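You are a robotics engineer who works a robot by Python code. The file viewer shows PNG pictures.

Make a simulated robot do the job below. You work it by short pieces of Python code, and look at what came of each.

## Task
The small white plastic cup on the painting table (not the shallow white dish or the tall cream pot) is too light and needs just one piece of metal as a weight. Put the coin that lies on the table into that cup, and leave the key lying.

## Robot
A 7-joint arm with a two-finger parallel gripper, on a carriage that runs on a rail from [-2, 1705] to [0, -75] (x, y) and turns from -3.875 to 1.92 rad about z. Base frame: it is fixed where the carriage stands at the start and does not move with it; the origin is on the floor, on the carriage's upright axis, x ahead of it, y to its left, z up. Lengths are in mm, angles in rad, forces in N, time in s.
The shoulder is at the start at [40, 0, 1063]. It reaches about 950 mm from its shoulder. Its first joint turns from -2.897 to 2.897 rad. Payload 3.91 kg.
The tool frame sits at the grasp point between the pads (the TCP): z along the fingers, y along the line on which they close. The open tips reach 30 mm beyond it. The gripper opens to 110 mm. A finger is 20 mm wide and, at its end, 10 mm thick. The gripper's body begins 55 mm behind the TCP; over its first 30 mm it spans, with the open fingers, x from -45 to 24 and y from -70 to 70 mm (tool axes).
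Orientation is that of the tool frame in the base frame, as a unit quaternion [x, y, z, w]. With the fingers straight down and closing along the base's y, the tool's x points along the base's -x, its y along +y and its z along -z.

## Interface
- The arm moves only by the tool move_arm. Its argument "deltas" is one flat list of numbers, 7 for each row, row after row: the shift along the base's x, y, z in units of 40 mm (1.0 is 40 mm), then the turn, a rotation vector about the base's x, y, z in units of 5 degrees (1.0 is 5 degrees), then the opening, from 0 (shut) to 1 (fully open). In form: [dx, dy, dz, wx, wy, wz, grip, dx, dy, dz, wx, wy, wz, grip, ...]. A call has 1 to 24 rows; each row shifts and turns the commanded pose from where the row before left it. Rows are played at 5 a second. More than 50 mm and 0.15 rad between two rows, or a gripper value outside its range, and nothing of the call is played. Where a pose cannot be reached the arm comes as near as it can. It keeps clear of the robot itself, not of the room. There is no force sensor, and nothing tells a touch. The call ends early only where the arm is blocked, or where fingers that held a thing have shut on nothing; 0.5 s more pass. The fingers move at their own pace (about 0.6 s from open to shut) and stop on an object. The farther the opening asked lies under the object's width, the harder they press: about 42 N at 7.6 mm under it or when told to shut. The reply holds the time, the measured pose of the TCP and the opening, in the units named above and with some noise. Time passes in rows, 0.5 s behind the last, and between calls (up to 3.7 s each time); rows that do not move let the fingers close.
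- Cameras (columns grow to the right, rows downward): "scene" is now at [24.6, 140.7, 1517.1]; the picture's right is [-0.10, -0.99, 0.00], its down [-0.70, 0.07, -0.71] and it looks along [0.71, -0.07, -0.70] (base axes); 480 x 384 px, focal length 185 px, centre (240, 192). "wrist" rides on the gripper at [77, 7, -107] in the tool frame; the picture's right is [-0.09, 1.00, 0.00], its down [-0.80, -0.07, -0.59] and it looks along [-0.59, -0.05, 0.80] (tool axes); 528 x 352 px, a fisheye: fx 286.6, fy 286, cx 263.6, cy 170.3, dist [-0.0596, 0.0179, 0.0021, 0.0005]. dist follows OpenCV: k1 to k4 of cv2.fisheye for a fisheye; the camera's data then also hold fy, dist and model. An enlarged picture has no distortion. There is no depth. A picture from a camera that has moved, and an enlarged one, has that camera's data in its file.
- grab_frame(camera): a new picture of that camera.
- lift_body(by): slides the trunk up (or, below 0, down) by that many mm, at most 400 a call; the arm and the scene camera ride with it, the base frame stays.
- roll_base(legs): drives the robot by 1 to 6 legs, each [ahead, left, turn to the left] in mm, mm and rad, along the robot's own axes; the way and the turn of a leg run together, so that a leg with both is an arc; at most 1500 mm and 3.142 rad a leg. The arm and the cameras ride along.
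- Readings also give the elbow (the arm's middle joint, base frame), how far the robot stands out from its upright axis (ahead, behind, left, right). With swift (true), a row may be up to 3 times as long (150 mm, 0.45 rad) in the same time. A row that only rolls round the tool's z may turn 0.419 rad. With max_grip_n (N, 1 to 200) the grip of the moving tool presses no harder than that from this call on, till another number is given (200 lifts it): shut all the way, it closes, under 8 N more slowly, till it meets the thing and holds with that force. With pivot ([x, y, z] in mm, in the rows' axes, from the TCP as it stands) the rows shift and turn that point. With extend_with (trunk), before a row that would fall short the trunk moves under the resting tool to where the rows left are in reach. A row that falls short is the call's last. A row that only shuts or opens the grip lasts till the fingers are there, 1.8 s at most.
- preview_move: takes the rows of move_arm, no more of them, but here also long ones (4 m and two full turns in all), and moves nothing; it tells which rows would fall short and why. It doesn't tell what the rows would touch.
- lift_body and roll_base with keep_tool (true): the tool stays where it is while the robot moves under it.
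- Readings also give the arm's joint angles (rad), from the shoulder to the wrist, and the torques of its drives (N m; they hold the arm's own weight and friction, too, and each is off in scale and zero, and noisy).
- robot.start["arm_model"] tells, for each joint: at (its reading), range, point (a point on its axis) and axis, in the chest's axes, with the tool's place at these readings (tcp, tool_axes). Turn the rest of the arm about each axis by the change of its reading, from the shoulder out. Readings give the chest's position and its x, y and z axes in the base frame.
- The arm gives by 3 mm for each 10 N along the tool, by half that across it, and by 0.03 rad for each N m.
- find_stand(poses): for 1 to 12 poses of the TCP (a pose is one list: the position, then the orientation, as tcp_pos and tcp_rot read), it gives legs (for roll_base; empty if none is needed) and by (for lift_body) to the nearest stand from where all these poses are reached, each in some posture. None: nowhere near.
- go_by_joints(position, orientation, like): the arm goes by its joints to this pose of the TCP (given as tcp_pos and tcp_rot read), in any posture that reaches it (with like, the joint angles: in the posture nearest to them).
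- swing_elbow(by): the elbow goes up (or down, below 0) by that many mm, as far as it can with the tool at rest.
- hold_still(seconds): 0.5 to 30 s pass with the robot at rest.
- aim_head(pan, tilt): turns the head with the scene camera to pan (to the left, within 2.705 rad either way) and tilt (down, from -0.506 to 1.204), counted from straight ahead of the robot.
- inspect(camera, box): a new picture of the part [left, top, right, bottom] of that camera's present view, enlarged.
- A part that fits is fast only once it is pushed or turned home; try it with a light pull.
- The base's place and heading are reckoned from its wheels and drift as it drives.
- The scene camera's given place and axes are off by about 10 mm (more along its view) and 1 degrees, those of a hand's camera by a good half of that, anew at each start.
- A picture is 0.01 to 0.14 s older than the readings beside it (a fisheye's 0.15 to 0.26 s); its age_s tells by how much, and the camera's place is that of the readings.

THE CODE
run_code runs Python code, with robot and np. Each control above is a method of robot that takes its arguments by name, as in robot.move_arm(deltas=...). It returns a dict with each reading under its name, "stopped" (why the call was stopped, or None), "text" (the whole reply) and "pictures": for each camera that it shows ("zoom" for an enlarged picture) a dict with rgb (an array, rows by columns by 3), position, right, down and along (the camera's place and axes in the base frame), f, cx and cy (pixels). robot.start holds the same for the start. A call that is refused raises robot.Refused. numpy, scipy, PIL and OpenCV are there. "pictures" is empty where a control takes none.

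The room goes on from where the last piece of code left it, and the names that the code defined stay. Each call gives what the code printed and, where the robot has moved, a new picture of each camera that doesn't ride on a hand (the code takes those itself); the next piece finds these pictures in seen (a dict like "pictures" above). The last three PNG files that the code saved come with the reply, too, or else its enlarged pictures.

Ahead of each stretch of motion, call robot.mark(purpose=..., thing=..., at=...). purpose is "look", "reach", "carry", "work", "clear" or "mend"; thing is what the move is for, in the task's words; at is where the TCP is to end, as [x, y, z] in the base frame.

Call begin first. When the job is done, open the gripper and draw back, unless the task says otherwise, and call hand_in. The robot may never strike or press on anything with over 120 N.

Request:
begin()

```text
The code runs in /workdir/runs/start0.
time: 0.0
tcp_pos: [259.0, -362.9, 1108.1]
tcp_rot: [-0.001, 1.0, 0.0, 0.0]
gripper_width: 109.9
joint angles: [0.869, 0.127, -0.176, 1.895, 0.024, 1.121, -1.054]
joint torques: [0.88, -16.9, 0.11, -9.27, -0.06, -0.13, -0.12]
elbow: [89.3, -70.2, 1434.4]
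trunk travel left (down, up): [-508.0, 82.0]
robot x, y, heading: [2.1, -2.1, -0.0]
stands out: [312.0, 209.0, 1915.0, 435.0]
chest position: [-0.6, 0.3, 1063.0]
chest axes: [[1.0, 0.0, 0.0], [0.0, 1.0, 0.0], [0.0, 0.0, 1.0]]
head pan, tilt: [-0.101, 0.775]
at 0 s; pictures: scene
```

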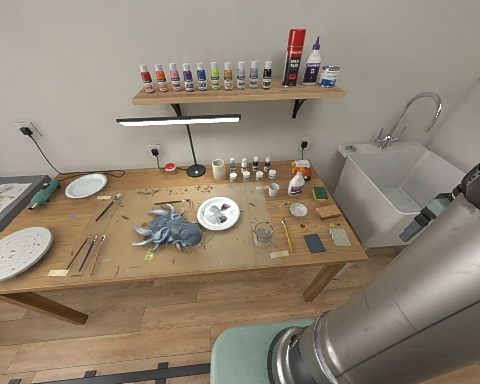

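```python
print(robot.start.keys())
for k,v in robot.start.items():
    if k not in('pictures',): print(k,v)
p=robot.start['pictures']
for k in p: print(k,{a:b for a,b in p[k].items() if a!='rgb'})
r=robot.inspect(camera='scene',box=[240,160,360,256])
r2=robot.inspect(camera='scene',box=[120,160,240,256])
r3=robot.inspect(camera='scene',box=[0,170,140,282])
print({a:b for a,b in r['pictures']['zoom'].items() if a!='rgb'}, r['pictures']['zoom']['rgb'].shape)
```

```text
dict_keys(['stopped', 'text', 'time', 'tcp_pos', 'tcp_rot', 'gripper_width', 'joint angles', 'joint torques', 'elbow', 'trunk travel left (down, up)', 'robot x, y, heading', 'stands out', 'chest position', 'chest axes', 'head pan, tilt', 'pictures', 'arm_model'])
stopped None
text time: 0.0
tcp_pos: [259.0, -362.9, 1108.1]
tcp_rot: [-0.001, 1.0, 0.0, 0.0]
gripper_width: 109.9
joint angles: [0.869, 0.127, -0.176, 1.895, 0.024, 1.121, -1.054]
joint torques: [0.88, -16.9, 0.11, -9.27, -0.06, -0.13, -0.12]
elbow: [89.3, -70.2, 1434.4]
trunk travel left (down, up): [-508.0, 82.0]
robot x, y, heading: [2.1, -2.1, -0.0]
stands out: [312.0, 209.0, 1915.0, 435.0]
chest position: [-0.6, 0.3, 1063.0]
chest axes: [[1.0, 0.0, 0.0], [0.0, 1.0, 0.0], [0.0, 0.0, 1.0]]
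head pan, tilt: [-0.101, 0.775]
time 0.0
tcp_pos [259.0, -362.9, 1108.1]
tcp_rot [-0.001, 1.0, 0.0, 0.0]
gripper_width 109.9
joint angles [0.869, 0.127, -0.176, 1.895, 0.024, 1.121, -1.054]
joint torques [0.88, -16.9, 0.11, -9.27, -0.06, -0.13, -0.12]
elbow [89.3, -70.2, 1434.4]
trunk travel left (down, up) [-508.0, 82.0]
robot x, y, heading [2.1, -2.1, -0.0]
stands out [312.0, 209.0, 1915.0, 435.0]
chest position [-0.6, 0.3, 1063.0]
chest axes [[1.0, 0.0, 0.0], [0.0, 1.0, 0.0], [0.0, 0.0, 1.0]]
head pan, tilt [-0.101, 0.775]
arm_model {'at': [0.86917, 0.12741, -0.17593, 1.89578, 0.02443, 1.1205, -1.05418], 'range': [[-2.86234, 2.86234], [-1.46608, 2.05949], [-2.56563, 2.56563], [0.03491, 2.56563], [-2.86234, 2.86234], [-2.00713, 2.00713], [-3.00197, 3.00197]], 'point': [[40.0, 0.0, -160.0], [40.0, 0.0, 0.0], [49.3, -11.1, 113.1], [89.9, -69.3, 372.2], [150.1, -173.4, 356.1], [258.9, -365.0, 249.6], [258.9, -365.0, 179.6]], 'axis': [[0.0, 0.0, -1.0], [0.7637, 0.6455, 0.0], [0.082, -0.097, 0.9919], [0.864, 0.503, -0.0222], [0.4446, -0.7829, -0.4352], [0.8695, 0.4939, -0.0002], [-0.0002, -0.0002, -1.0]], 'slides': [False, False, False, False, False, False, False], 'tcp': [258.9, -365.0, 44.6], 'tool_axes': [[-1.0, 0.0, 0.0002], [0.0, 1.0, -0.0002], [-0.0002, -0.0002, -1.0]]}
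scene {'position': array([  24.6,  140.7, 1517.1]), 'right': array([-0.1006, -0.9949,  0.    ]), 'down': array([-0.6956,  0.0703, -0.715 ]), 'along': array([ 0.7114, -0.0719, -0.6991]), 'f': 184.6, 'cx': 240.0, 'cy': 192.0, 'age_s': 0.047}
wrist {'position': array([ 181.1, -357.6, 1214.7]), 'right': array([ 8.820e-02,  9.961e-01, -6.000e-04]), 'down': array([ 0.8006, -0.0706,  0.5951]), 'along': array([ 0.5928, -0.053 , -0.8037]), 'f': 286.6, 'cx': 263.6, 'cy': 170.3, 'fy': 286.0, 'dist': array([-0.0596,  0.0179,  0.0021,  0.0005]), 'model': 'fisheye', 'age_s': 0.197}
{'position': array([  24.6,  140.7, 1517.1]), 'right': array([-0.1006, -0.9949,  0.    ]), 'down': array([-0.6956,  0.0703, -0.715 ]), 'along': array([ 0.7114, -0.0719, -0.6991]), 'f': 738.5, 'cx': 0.0, 'cy': 128.0, 'age_s': 0.047} (384, 480, 3)
at 0 s; pictures: 002_zoom.png, 003_zoom.png, 004_zoom.png
```

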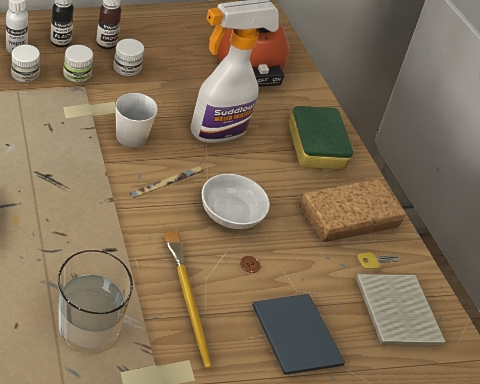

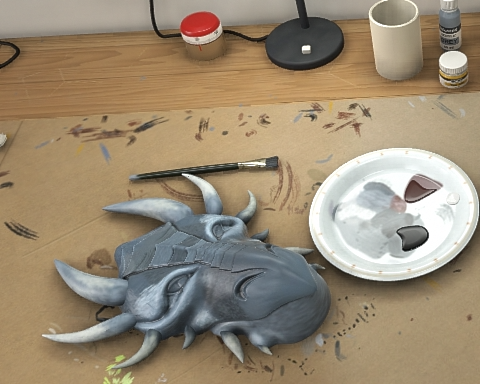

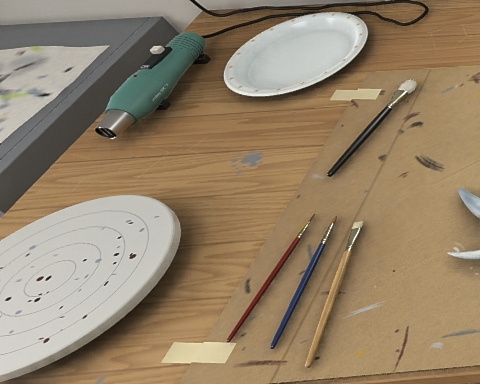

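```python
from PIL import Image
import cv2
def save(p,name,s=2):
    Image.fromarray(p['rgb']).resize((int(p['rgb'].shape[1]*s),int(p['rgb'].shape[0]*s)),Image.LANCZOS).save(name)
z1=robot.inspect(camera='scene',box=[282,210,322,242])['pictures']['zoom']; save(z1,'a.png')
z2=robot.inspect(camera='scene',box=[254,174,294,206])['pictures']['zoom']; save(z2,'b.png')
w0=robot.grab_frame(camera='wrist')['pictures']['wrist']; save(w0,'c.png')
```

```text
at 0 s; pictures: a.png, b.png, c.png
```

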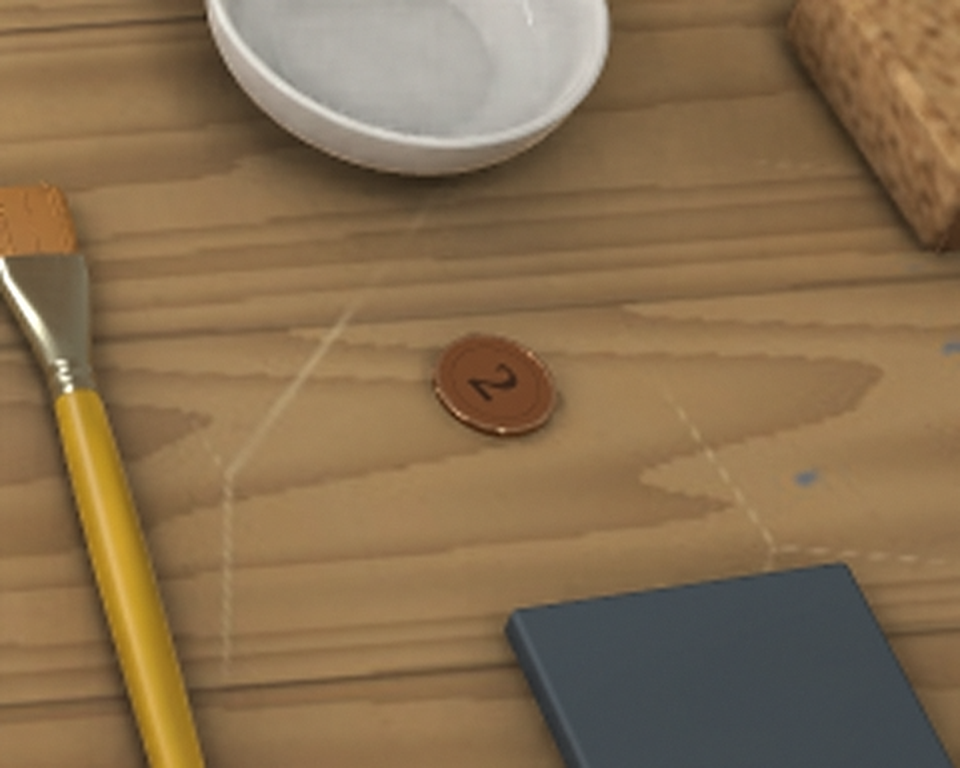

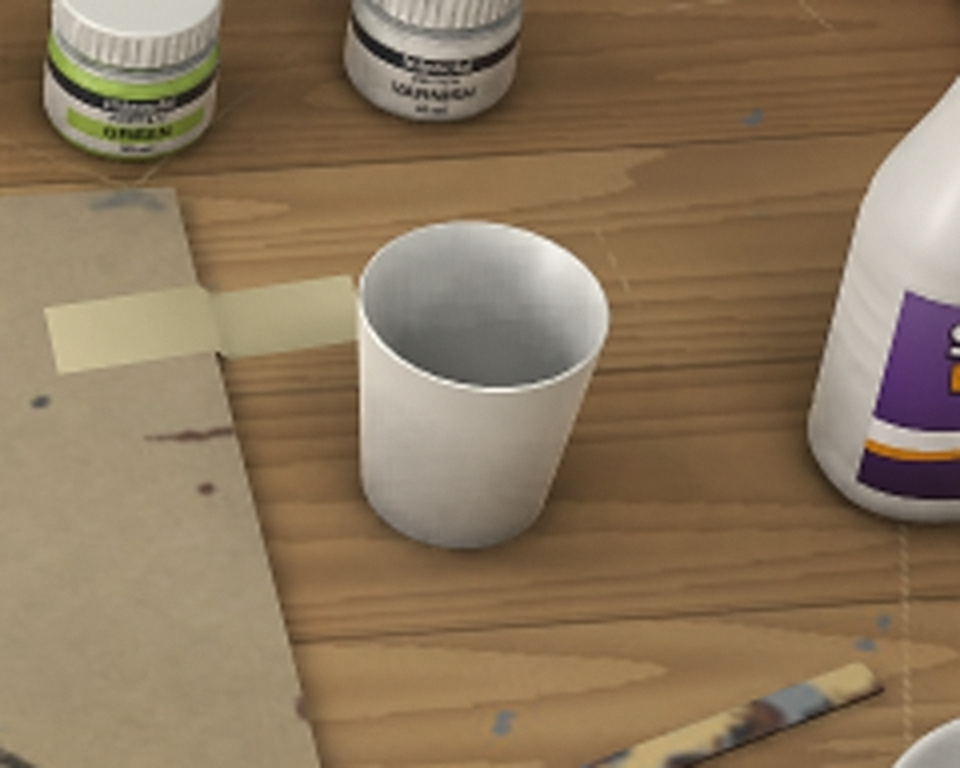

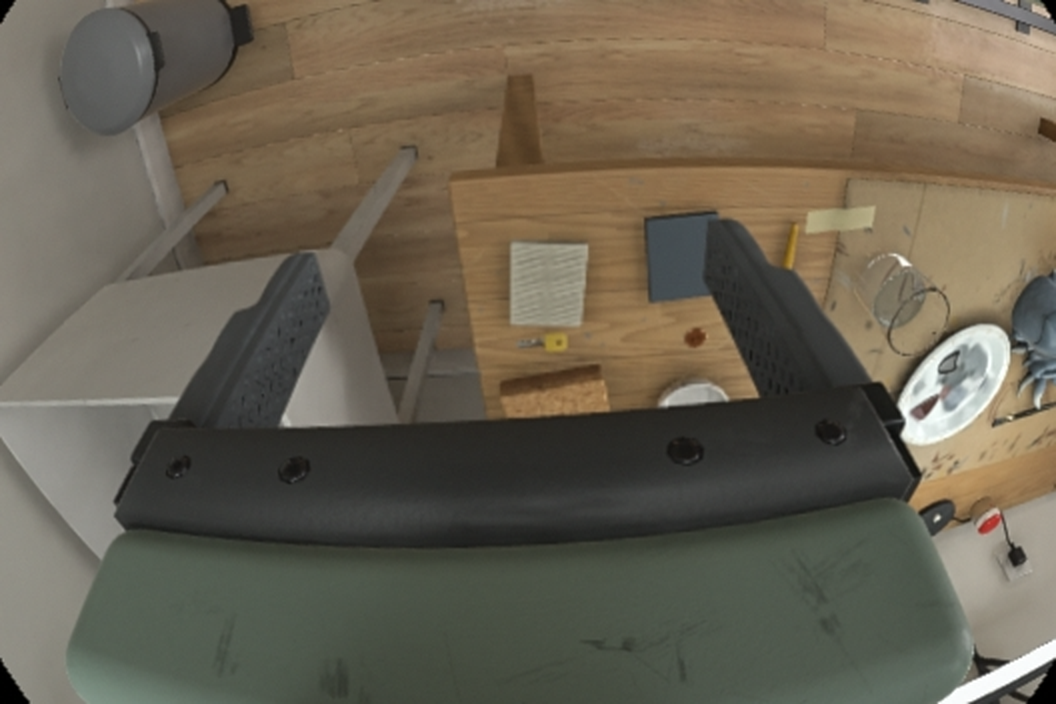

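```python
def ray(p,u,v):
    if p.get('model')=='fisheye':
        K=np.array([[p['f'],0,p['cx']],[0,p['fy'],p['cy']],[0,0,1]])
        x,y=cv2.fisheye.undistortPoints(np.array([[[u,v]]],float),K,np.array(p['dist'],float))[0,0]
    else:
        x=(u-p['cx'])/p['f'];y=(v-p['cy'])/p.get('fy',p['f'])
    d=np.array(p['along'])+x*np.array(p['right'])+y*np.array(p['down'])
    return np.array(p['position'],float),d/np.linalg.norm(d)
def tri(rays):
    A=np.zeros((3,3));b=np.zeros(3)
    for o,d in rays:
        M=np.eye(3)-np.outer(d,d);A+=M;b+=M@o
    X=np.linalg.solve(A,b)
    return X,[np.linalg.norm(np.cross(X-o,d)) for o,d in rays]
def onz(p,u,v,z):
    o,d=ray(p,u,v);return o+d*(z-o[2])/d[2]
def proj(p,X):
    q=np.array(X,float)-p['position'];c=np.array([q@p['right'],q@p['down'],q@p['along']])
    if p.get('model')=='fisheye':
        K=np.array([[p['f'],0,p['cx']],[0,p['fy'],p['cy']],[0,0,1]])
        return cv2.fisheye.projectPoints(c.reshape(1,1,3),np.zeros(3),np.zeros(3),K,np.array(p['dist'],float))[0].ravel()
    return np.array([p['cx']+p['f']*c[0]/c[2],p['cy']+p.get('fy',p['f'])*c[1]/c[2]])
wz=robot.inspect(camera='wrist',box=[240,90,390,210])['pictures']['zoom']; save(wz,'a.png')
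print({a:b for a,b in wz.items() if a!='rgb'},wz['rgb'].shape)
sz=robot.inspect(camera='scene',box=[285,200,365,264])['pictures']['zoom']; save(sz,'b.png')
print({a:b for a,b in sz.items() if a!='rgb'},sz['rgb'].shape)
```

```text
{'position': array([ 181.1, -357.6, 1214.7]), 'right': array([ 8.820e-02,  9.961e-01, -6.000e-04]), 'down': array([ 0.8006, -0.0706,  0.5951]), 'along': array([ 0.5928, -0.053 , -0.8037]), 'f': 909.8, 'cx': 77.3, 'cy': 338.0, 'age_s': 0.197} (528, 528, 3)
{'position': array([  24.6,  140.7, 1517.1]), 'right': array([-0.1006, -0.9949,  0.    ]), 'down': array([-0.6956,  0.0703, -0.715 ]), 'along': array([ 0.7114, -0.0719, -0.6991]), 'f': 1107.8, 'cx': -270.0, 'cy': -48.0, 'age_s': 0.047} (384, 480, 3)
at 0 s; pictures: a.png, b.png
```

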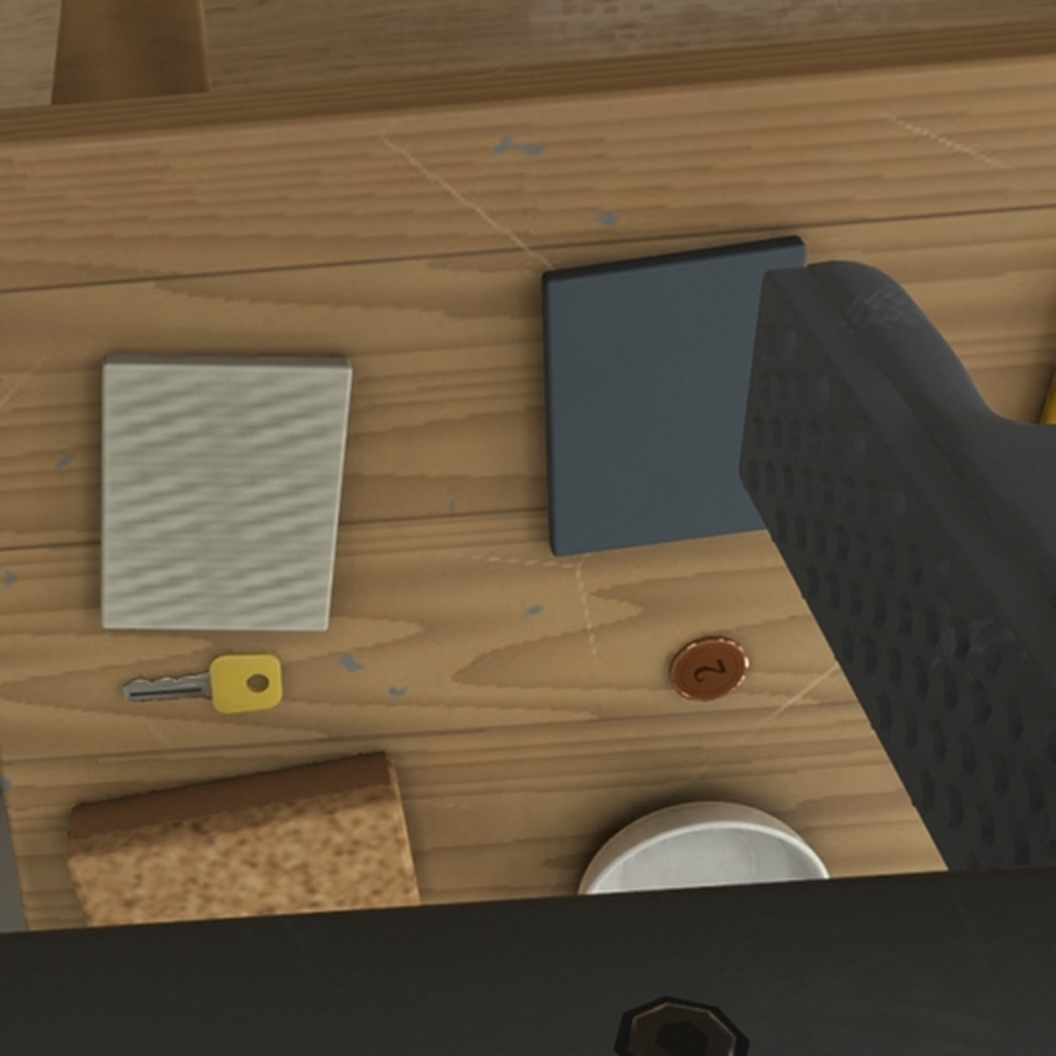

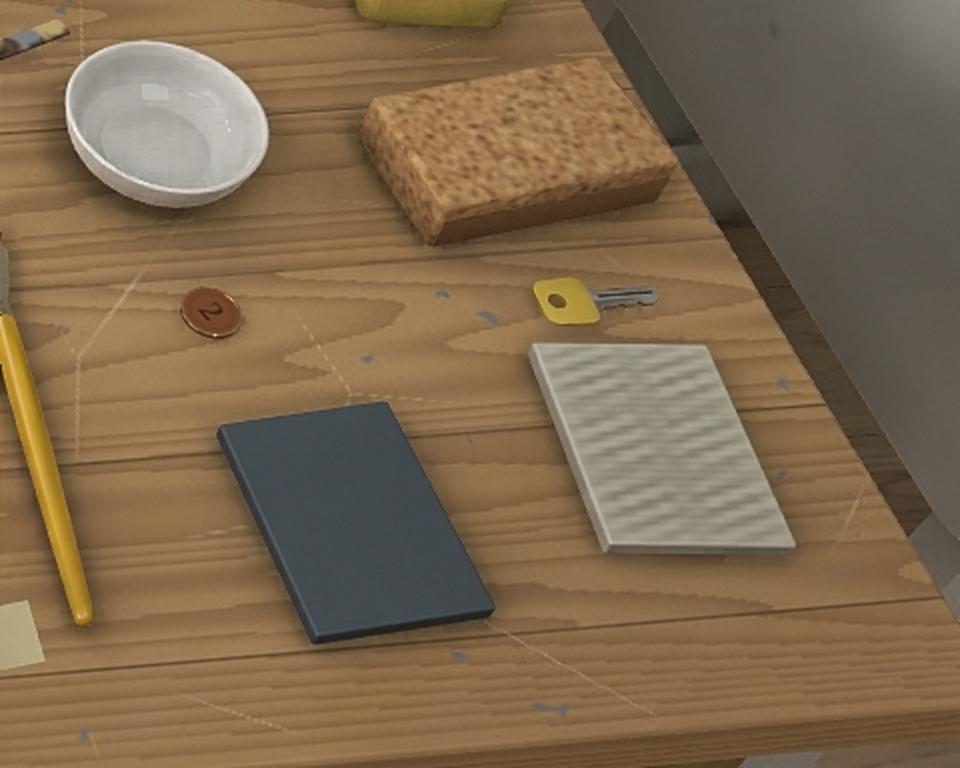

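```python
pairs={'coin':((709,668),(211,311)),'keyhole':((258,683),(557,301)),'spot1':((534,609),(367,359)),'spot2':((350,662),(488,317)),'spot3':((397,691),(442,294)),'spot4':((607,218),(459,656)),'spot5':((65,461),(782,474)),'spot6':((452,507),(470,440)),'scr':((579,565),(349,394))}
for k,(a,b) in pairs.items():
    X,e=tri([ray(wz,a[0]/2-.25,a[1]/2-.25),ray(sz,b[0]/2-.25,b[1]/2-.25)]);print(k,X.round(1),np.round(e,1))
```

```text
coin [ 523.2 -218.1  765.4] [0.8 0.8]
keyhole [ 509.1 -355.7  774.2] [1.7 1.7]
spot1 [ 494.9 -272.4  766.2] [1.6 1.6]
spot2 [ 507.5 -327.6  769.1] [1.6 1.6]
spot3 [ 520.  -313.6  769.3] [1.4 1.4]
spot4 [ 372.9 -257.5  763. ] [3.5 3.5]
spot5 [ 425.5 -404.5  775.2] [3.3 3.3]
spot6 [ 455.3 -297.2  767.5] [2.6 2.6]
scr [ 480.8 -259.5  765. ] [1.9 1.9]
at 0 s; pictures: none, as the robot has not moved
```

```python
ZT=764
def P(p,u,v,z,s=2): return onz(p,u/s-.25,v/s-.25,z)
print('coin edge',[P(z1,u,v,ZT+2).round(1) for u,v in[(433,380),(557,392),(480,333),(505,435),(495,384)]])
print('cup bottom',[P(z2,u,v,ZT).round(1) for u,v in[(465,548),(362,490),(548,492)]])
for h in (50,60,70,80):
    q=[P(z2,u,v,ZT+h) for u,v in[(359,298),(609,315),(470,221),(500,390)]]
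    print(h,np.round(q,1).tolist(),np.mean(q,0).round(1))
print('dish',P(z1,430,175,ZT+15),'brush',P(z1,80,400,ZT+4),P(z1,180,760,ZT+4),P(z1,70,200,ZT+4),'pad',P(z1,510,612,ZT+6),P(z1,847,565,ZT+6))
bz=robot.inspect(camera='scene',box=[250,150,330,214])['pictures']['zoom']; save(bz,'a.png')
bz2=robot.inspect(camera='scene',box=[200,70,380,214])['pictures']['zoom']; save(bz2,'b.png')
```

```text
coin edge [array([ 523.5, -205.4,  766. ]), array([ 518.1, -229.5,  766. ]), array([ 533.8, -218.9,  766. ]), array([ 509. , -215.4,  766. ]), array([ 521.2, -217.6,  766. ])]
cup bottom [array([ 733. , -121.4,  764. ]), array([ 754.5, -101.3,  764. ]), array([ 749.3, -145.5,  764. ])]
50 [[768.5, -98.0, 814.0], [756.9, -154.8, 814.0], [792.6, -130.1, 814.0], [734.7, -123.6, 814.0]] [ 763.2 -126.6  814. ]
60 [[758.0, -94.6, 824.0], [746.5, -150.6, 824.0], [781.6, -126.2, 824.0], [724.6, -119.8, 824.0]] [ 752.7 -122.8  824. ]
70 [[747.4, -91.2, 834.0], [736.1, -146.4, 834.0], [770.7, -122.4, 834.0], [714.5, -116.0, 834.0]] [ 742.2 -119.   834. ]
80 [[736.8, -87.8, 844.0], [725.7, -142.2, 844.0], [759.8, -118.5, 844.0], [704.4, -112.3, 844.0]] [ 731.7 -115.2  844. ]
dish [ 565.04894294 -215.90137491  779.        ] brush [ 524.59440649 -131.58992183  768.        ] [ 442.60678874 -127.91421733  768.        ] [ 574.31430574 -143.4282514   768.        ] pad [ 466.52480343 -200.40756132  770.        ] [ 470.18539972 -269.80533721  770.        ]
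at 0 s; pictures: a.png, b.png
```

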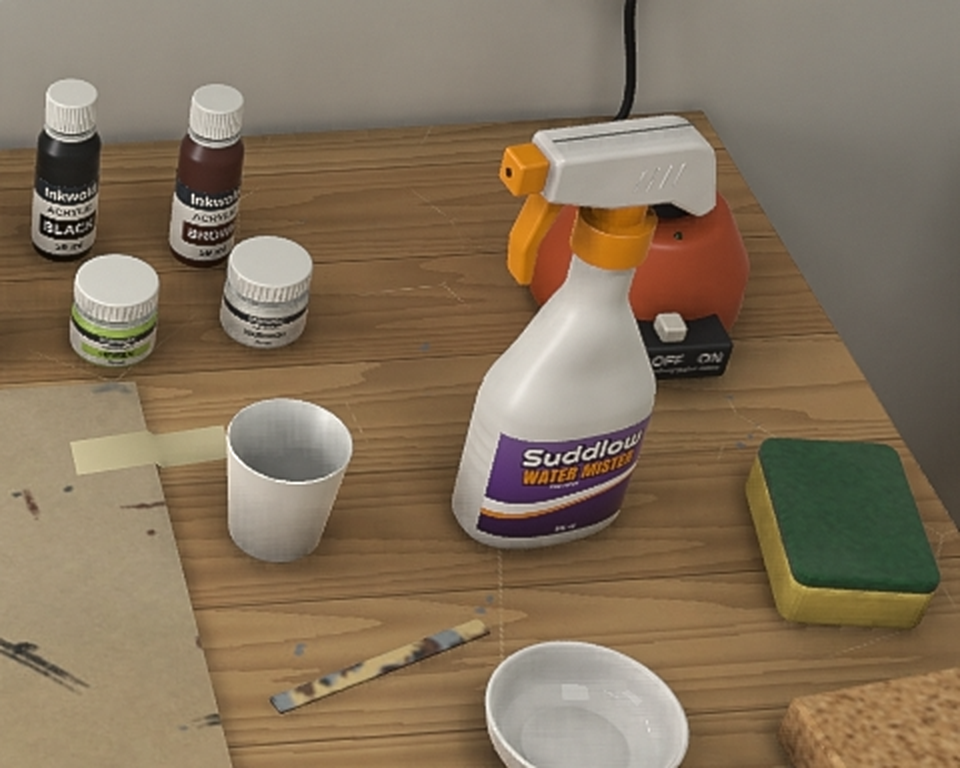

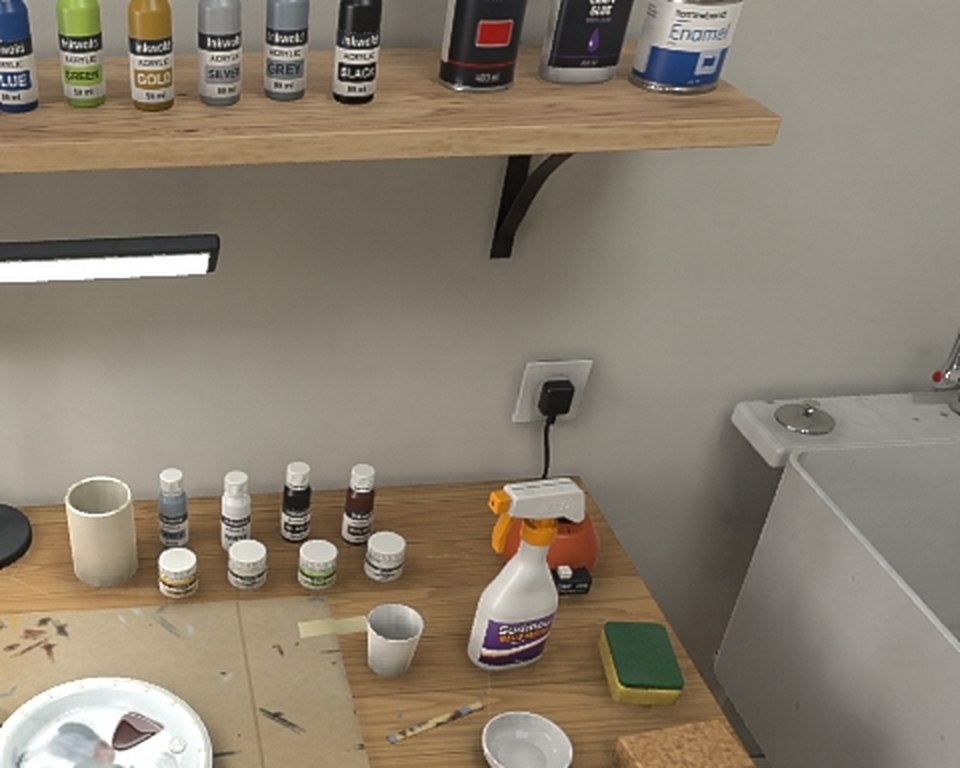

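```python
print('bottle base',[P(bz,u,v,ZT).round(0) for u,v in[(455,510),(500,548),(560,542),(615,518)]])
def onx(p,u,v,x,s=2):
    o,d=ray(p,u/s-.25,v/s-.25);return o+d*(x-o[0])/d[0]
for x in (725,745,765):
    print(x,'nozzle',onx(bz,503,168,x).round(0),'head back',onx(bz,715,160,x).round(0),'neck',onx(bz,612,235,x).round(0),'top',onx(bz,610,128,x).round(0))
print('table back',P(bz,700,112,ZT),P(bz,10,150,ZT))
s0=robot.start['pictures']['scene']
print('glass',onz(s0,263,240.5,ZT),onz(s0,264,231,ZT+90),onz(s0,273,231,ZT+90))
print('bracket at wall',onx(bz2,500,257,1030),onx(bz2,515,158,1030))
print('shelf corner wall',onx(bz2,640,50,1030))
for x in (800,850,880): print('shelf front',onx(bz2,772,145,x),'lamp',onx(bz2,215,255,x))
print(robot.find_stand(poses=[[522,-218,795,0,1,0,0],[753,-123,860,0,1,0,0]])['text'])
print(robot.preview_move(deltas=[(522-259)/40,(-218+363)/40,(900-1108)/40,0,0,0,.45, 0,0,-105/40,0,0,0,.45, 0,0,90/40,0,0,0,.2, 231/40,95/40,0,0,0,0,.2, 0,0,-30/40,0,0,0,.2])['text'])
```

```text
bottle base [array([ 759., -214.,  764.]), array([ 732., -228.,  764.]), array([ 733., -257.,  764.]), array([ 746., -289.,  764.])]
725 nozzle [ 725. -181.  993.] head back [ 725. -269.  990.] neck [ 725. -235.  955.] top [ 725. -221. 1009.]
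745 nozzle [ 745. -190.  978.] head back [ 745. -281.  975.] neck [ 745. -245.  939.] top [ 745. -231.  995.]
765 nozzle [ 765. -199.  963.] head back [ 765. -293.  960.] neck [ 765. -256.  923.] top [ 765. -242.  980.]
table back [1073.68808232 -454.40757617  764.        ] [1076.67190515  -41.2953369   764.        ]
glass [462.82319392  -9.91824295 764.        ] [454.64903619  -4.6838086  854.        ] [450.82352898 -42.51678196 854.        ]
bracket at wall [1030.         -266.58306515 1084.92798976] [1030.         -261.22223774 1183.90242382]
shelf corner wall [1030.         -361.18217734 1275.45031733]
shelf front [ 800.         -374.20737676 1263.02411047] lamp [ 800.          61.4541423 1195.1977032]
shelf front [ 850.         -407.41007064 1246.64057361] lamp [ 850.           56.34414374 1174.44052646]
shelf front [ 880.         -427.33168697 1236.8104515 ] lamp [ 880.           53.2781446  1161.98622042]
legs: None
by: None
every row is in reach
at 0 s; pictures: scene
```

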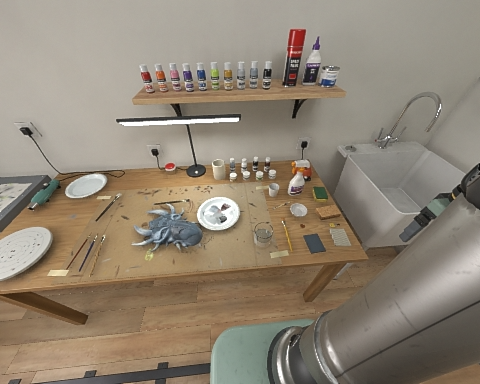

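```python
from scipy.spatial.transform import Rotation as R
from PIL import ImageDraw
def zoom(cam,box):
    r=robot.inspect(camera=cam,box=[float(b) for b in box]);p=r['pictures']['zoom']
    p['read']={k:v for k,v in r.items() if k not in('pictures','text')}
    return p
def overlay(p,pts,name,s=2):
    im=Image.fromarray(p['rgb']).resize((int(p['rgb'].shape[1]*s),int(p['rgb'].shape[0]*s)),Image.LANCZOS);d=ImageDraw.Draw(im)
    for X in pts:
        u,v=(proj(p,X)+.25)*s;d.ellipse([u-2,v-2,u+2,v+2],outline=(255,0,0))
    im.save(name)
T0=np.array(robot.start['tcp_pos']);R0=R.from_quat(robot.start['tcp_rot'])
def tips(T,Rm,w): return [T+Rm.apply([x,s*(w/2+o),30]) for s in(-1,1) for x in(10,-10) for o in (0,10)]
fl0=zoom('wrist',[120,110,190,180]);fr0=zoom('wrist',[330,95,400,165])
print(fl0['read'])
overlay(fl0,tips(T0,R0,109.9),'a.png');overlay(fr0,tips(T0,R0,109.9),'b.png')
for p in (fl0,fr0): print({a:b for a,b in p.items() if a not in('rgb','read')})
```

```text
{'stopped': None, '6.05 times; it has an f, cx and cy of its own': ''}
{'position': array([ 181.1, -357.6, 1214.7]), 'right': array([ 8.820e-02,  9.961e-01, -6.000e-04]), 'down': array([ 0.8006, -0.0706,  0.5951]), 'along': array([ 0.5928, -0.053 , -0.8037]), 'f': 1732.6, 'cx': 984.9, 'cy': 438.6, 'age_s': 0.197}
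{'position': array([ 181.1, -357.6, 1214.7]), 'right': array([ 8.820e-02,  9.961e-01, -6.000e-04]), 'down': array([ 0.8006, -0.0706,  0.5951]), 'along': array([ 0.5928, -0.053 , -0.8037]), 'f': 1740.7, 'cx': -412.0, 'cy': 540.1, 'age_s': 0.197}
at 0 s; pictures: a.png, b.png
```

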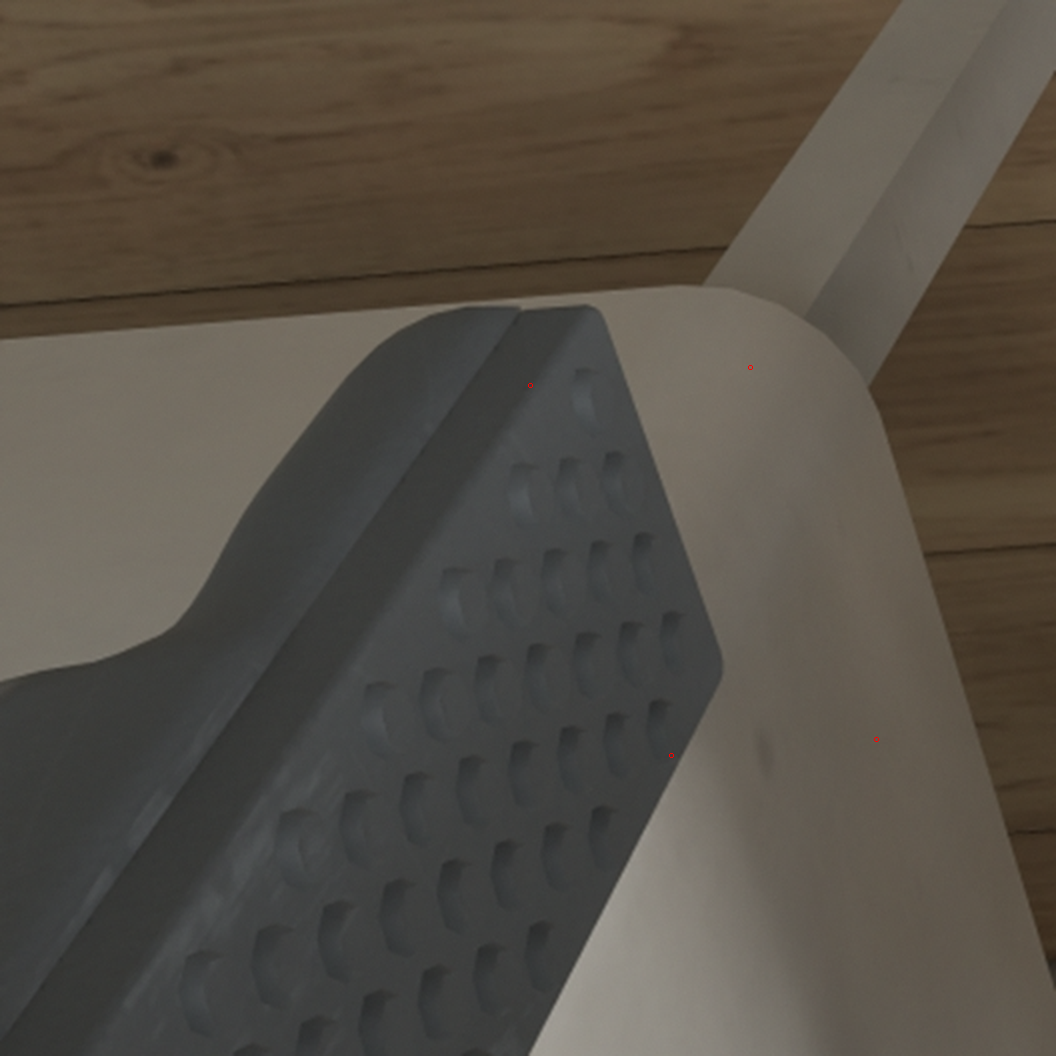

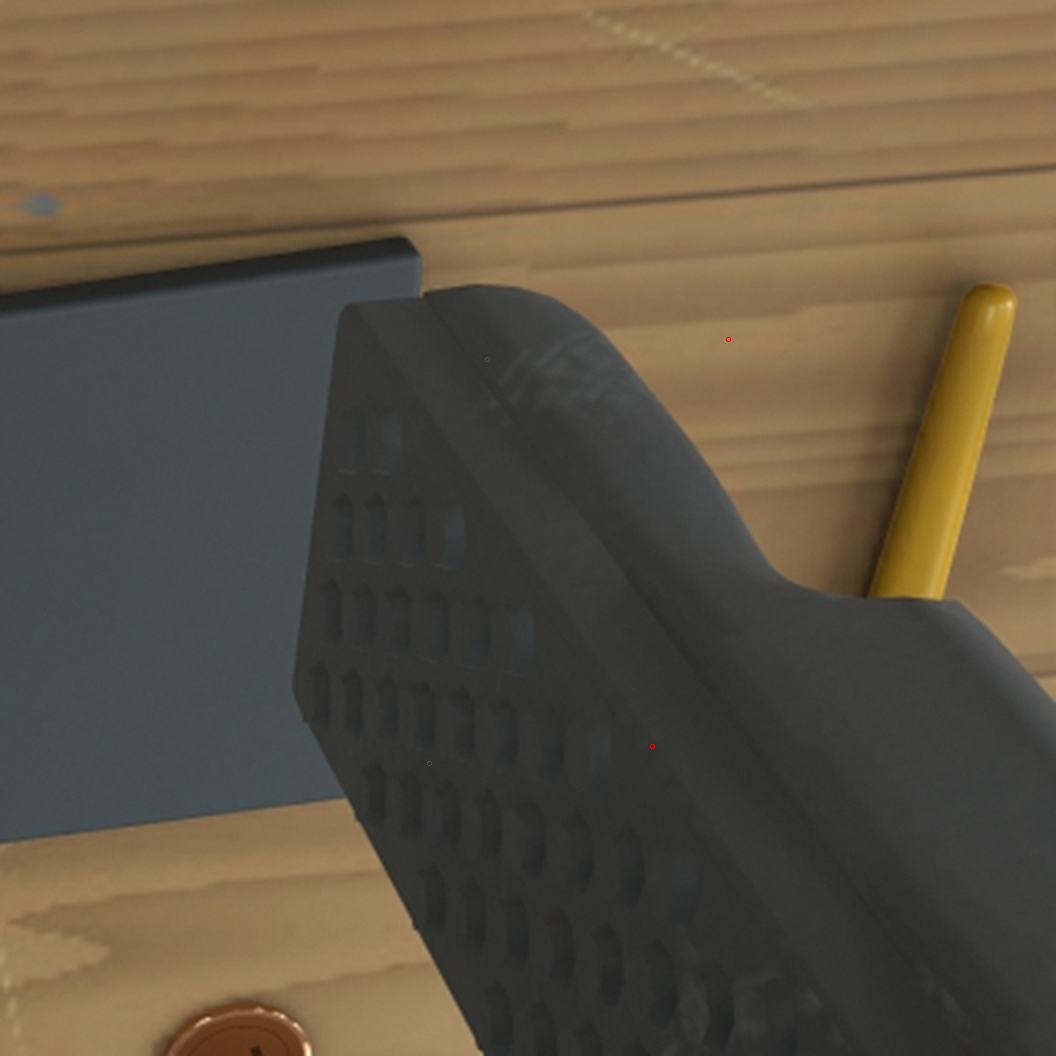

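```python
from scipy.optimize import least_squares
def camR(p): return np.column_stack([p['right'],p['down'],p['along']])
W0=robot.start['pictures']['wrist']
Rtc=R0.as_matrix().T@camR(W0); ptc=R0.inv().apply(W0['position']-T0)
print(ptc,Rtc.T.round(4))
def corr(p,c):
    q=dict(p);M=camR(p);q['position']=np.array(p['position'])+M@c[:3]
    M2=M@R.from_rotvec(c[3:6]).as_matrix();q['right'],q['down'],q['along']=M2.T;return q
def toolof(p):
    Rt=camR(p)@np.linalg.inv(Rtc);return np.array(p['position'])-Rt@ptc,Rt
px=lambda a:np.array(a,float)/2-.25
fing=[(fl0,(600,303),[10,-55,30]),(fl0,(727,672),[-10,-55,30]),(fr0,(341,304),[10,55,30]),(fr0,(292,698),[-10,55,30])]
hts={'coin':2,'keyhole':3}
names=list(pairs)
def res(x):
    cw,cs,zt=x[:6],x[6:12],x[12];r=list(cw[:3]/5)+list(cw[3:]/.009)+list(cs[:3]/[8,8,14])+list(cs[3:]/.015)
    for p,uv,X in fing:
        T,Rt=toolof(p);r+=list((proj(corr(p,cw),T+Rt@np.array(X))-px(uv))/3)
    for i,k in enumerate(names):
        X=np.r_[x[13+2*i:15+2*i],zt+hts.get(k,0)]
        r+=list((proj(corr(wz,cw),X)-px(pairs[k][0]))/.7)+list((proj(corr(sz,cs),X)-px(pairs[k][1]))/.7)
    return np.array(r)
x0=np.r_[np.zeros(12),764,np.concatenate([onz(sz,*px(pairs[k][1]),764)[:2] for k in names])]
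s=least_squares(res,x0,x_scale='jac');sd=np.sqrt(np.diag(np.linalg.inv(s.jac.T@s.jac)))
np.set_printoptions(suppress=True,linewidth=150)
print(s.x[:15].round(4),sd[:15].round(4),s.fun.round(1))
cw,cs,ZT=s.x[:6],s.x[6:12],s.x[12]
print('coin edge',[P(corr(z1,cs),u,v,ZT+2).round(1) for u,v in[(433,380),(557,392),(480,333),(505,435),(495,384)]])
print('cup bottom',[P(corr(z2,cs),u,v,ZT).round(1) for u,v in[(465,548),(362,490),(548,492)]])
```

```text
[  77.88924421    5.45578924 -106.6       ] [[-9.020e-02  9.959e-01  6.000e-04]
 [-8.005e-01 -7.220e-02 -5.951e-01]
 [-5.927e-01 -5.420e-02  8.037e-01]]
[   5.3344    1.9229    0.3333   -0.0054    0.0072   -0.002    -2.777     1.7314    9.9268    0.0034   -0.019    -0.0092  749.3549  541.8504
 -203.3303] [1.2736 1.1229 0.4014 0.0071 0.0071 0.0025 7.5618 5.9687 8.8524 0.0064 0.0067 0.0044 8.6381 7.3968 3.5586] [ 1.1  0.4  0.1 -0.6  0.8 -0.2 -0.3  0.2  0.7  0.2 -1.3 -0.6 -0.5 -0.6  0.9  0.9 -0.1 -1.2 -0.3  1.1  0.   0.5  0.1  0.6  0.2 -0.1  0.3 -0.3 -0.1
  0.  -0.1  0.1  0.3  0.1  0.4 -0.1 -0.2 -0.1 -0.3 -0.   0.1  0.2  0.2  0.2 -0.3  0.  -0.4  0.2 -0.3 -0.5 -0.3 -0.5  0.1 -0.1  0.1 -0.2]
coin edge [array([ 543.7, -191.2,  751.4]), array([ 538.6, -215.5,  751.4]), array([ 554.4, -204.5,  751.4]), array([ 529.2, -201.5,  751.4]), array([ 541.6, -203.5,  751.4])]
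cup bottom [array([ 754.5, -102.7,  749.4]), array([776.1, -82. , 749.4]), array([ 771.5, -126.7,  749.4])]
at 0 s; pictures: none, as the robot has not moved
```

```python
cmd=np.array([258.9,-365.0,1107.6])
def ease(n):
    t=np.linspace(0,1,n+1);return t*t*(3-2*t)
def line(to,n,g0,g1=None,**kw):
    global cmd
    g1=g0 if g1 is None else g1
    e=ease(n);d=np.array(to,float)-cmd;rows=[]
    for i in range(n): rows+=list(d*(e[i+1]-e[i])/40)+[0,0,0,g0+(g1-g0)*(i+1)/n]
    r=robot.move_arm(deltas=[float(a) for a in rows],**kw);cmd=np.array(to,float);print(r['text']);return r
robot.mark(purpose='reach',thing='coin',at=[540,-205,781])
r1=line([537,-207,870],13,1,.45)
w1=robot.grab_frame(camera='wrist')['pictures']['wrist'];save(w1,'a.png');print(toolof(w1))
```

```text
time: 3.0
tcp_pos: [536.7, -206.7, 869.6]
tcp_rot: [0.002, 1.0, 0.0, 0.002]
gripper_width: 50.0
joint angles: [0.379, 0.714, -0.023, 1.731, 0.024, 0.695, -0.41]
joint torques: [1.28, -29.04, 0.42, -7.04, 0.05, -0.22, -0.18]
elbow: [296.5, -100.4, 1326.7]
joints allow a turn about the tool's z of: [4.189, -3.316]
trunk travel left (down, up): [-508.0, 82.0]
robot x, y, heading: [2.1, -2.1, -0.0]
stands out: [594.0, 209.0, 1915.0, 285.0]
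chest position: [-0.6, 0.3, 1063.0]
chest axes: [[1.0, 0.0, 0.0], [0.0, 1.0, 0.0], [0.0, 0.0, 1.0]]
head pan, tilt: [-0.101, 0.775]
(array([ 536.97349174, -204.82248716,  868.58036416]), array([[-0.99994403,  0.00212111,  0.00093977],
       [ 0.00199576,  1.00005813,  0.00083553],
       [-0.00108609,  0.00090573, -0.99999333]]))
at 3 s; pictures: scene, a.png
```

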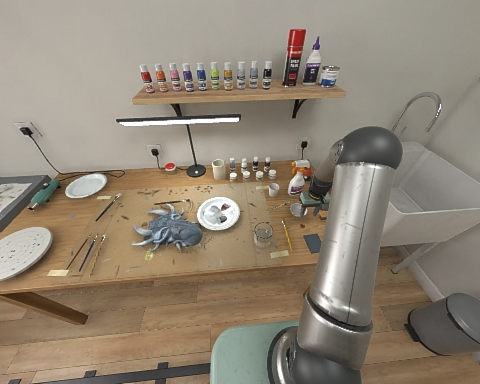

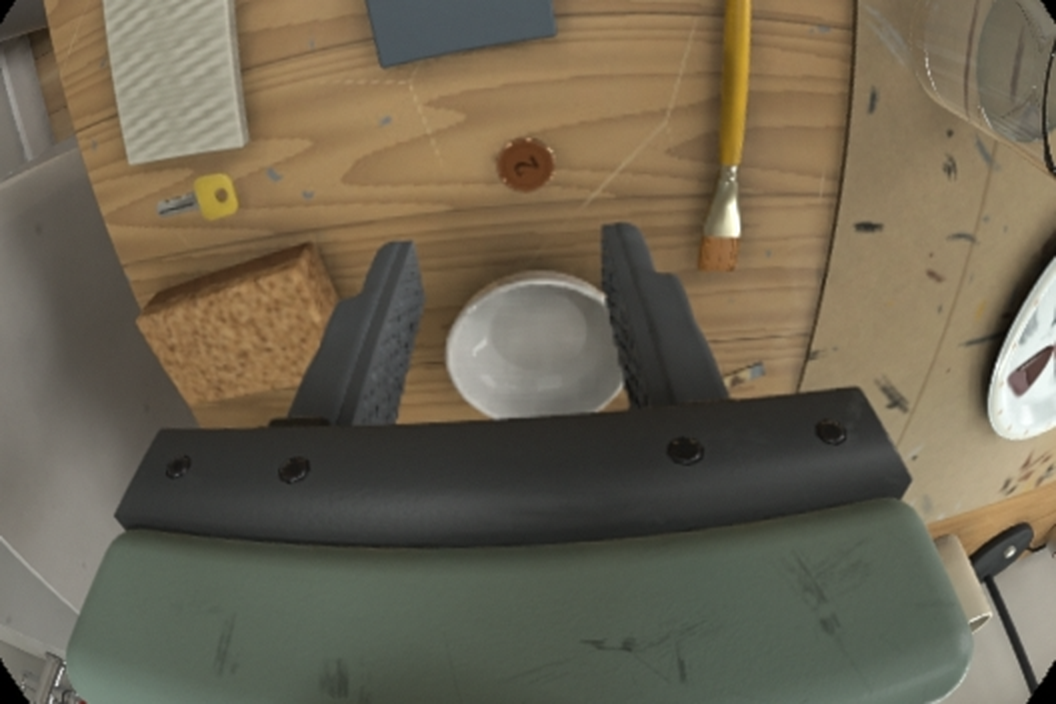

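```python
Rd=np.diag([-1.,1,-1])
Rtc=Rd.T@camR(W0); ptc=Rd.T@(W0['position']-np.array([258.6,-364.9,1107.7]));print(ptc,toolof(w1))
wz1=zoom('wrist',[90,10,290,130]);save(wz1,'a.png')
f1=zoom('wrist',[185,60,325,170]);save(f1,'b.png')
c1=zoom('wrist',[232,52,292,112]);save(c1,'c.png')
for p in (w1,wz1,f1,c1): print(p['position'],p['along'],p['f'])
```

```text
[  77.5    7.3 -107. ] (array([ 536.56565054, -206.82065887,  868.17811731]), array([[-0.99993779,  0.00412099,  0.00093977],
       [ 0.00399587,  1.00005214,  0.00083553],
       [-0.00108427,  0.0009079 , -0.99999333]]))
[ 459.  -199.3  975.1] [ 0.5933 -0.0547 -0.8031] 286.6
[ 459.  -199.3  975.1] [ 0.5933 -0.0547 -0.8031] 557.8
[ 459.  -199.3  975.1] [ 0.5933 -0.0547 -0.8031] 990.1
[ 459.  -199.3  975.1] [ 0.5933 -0.0547 -0.8031] 1969.7
at 3 s; pictures: a.png, b.png, c.png
```

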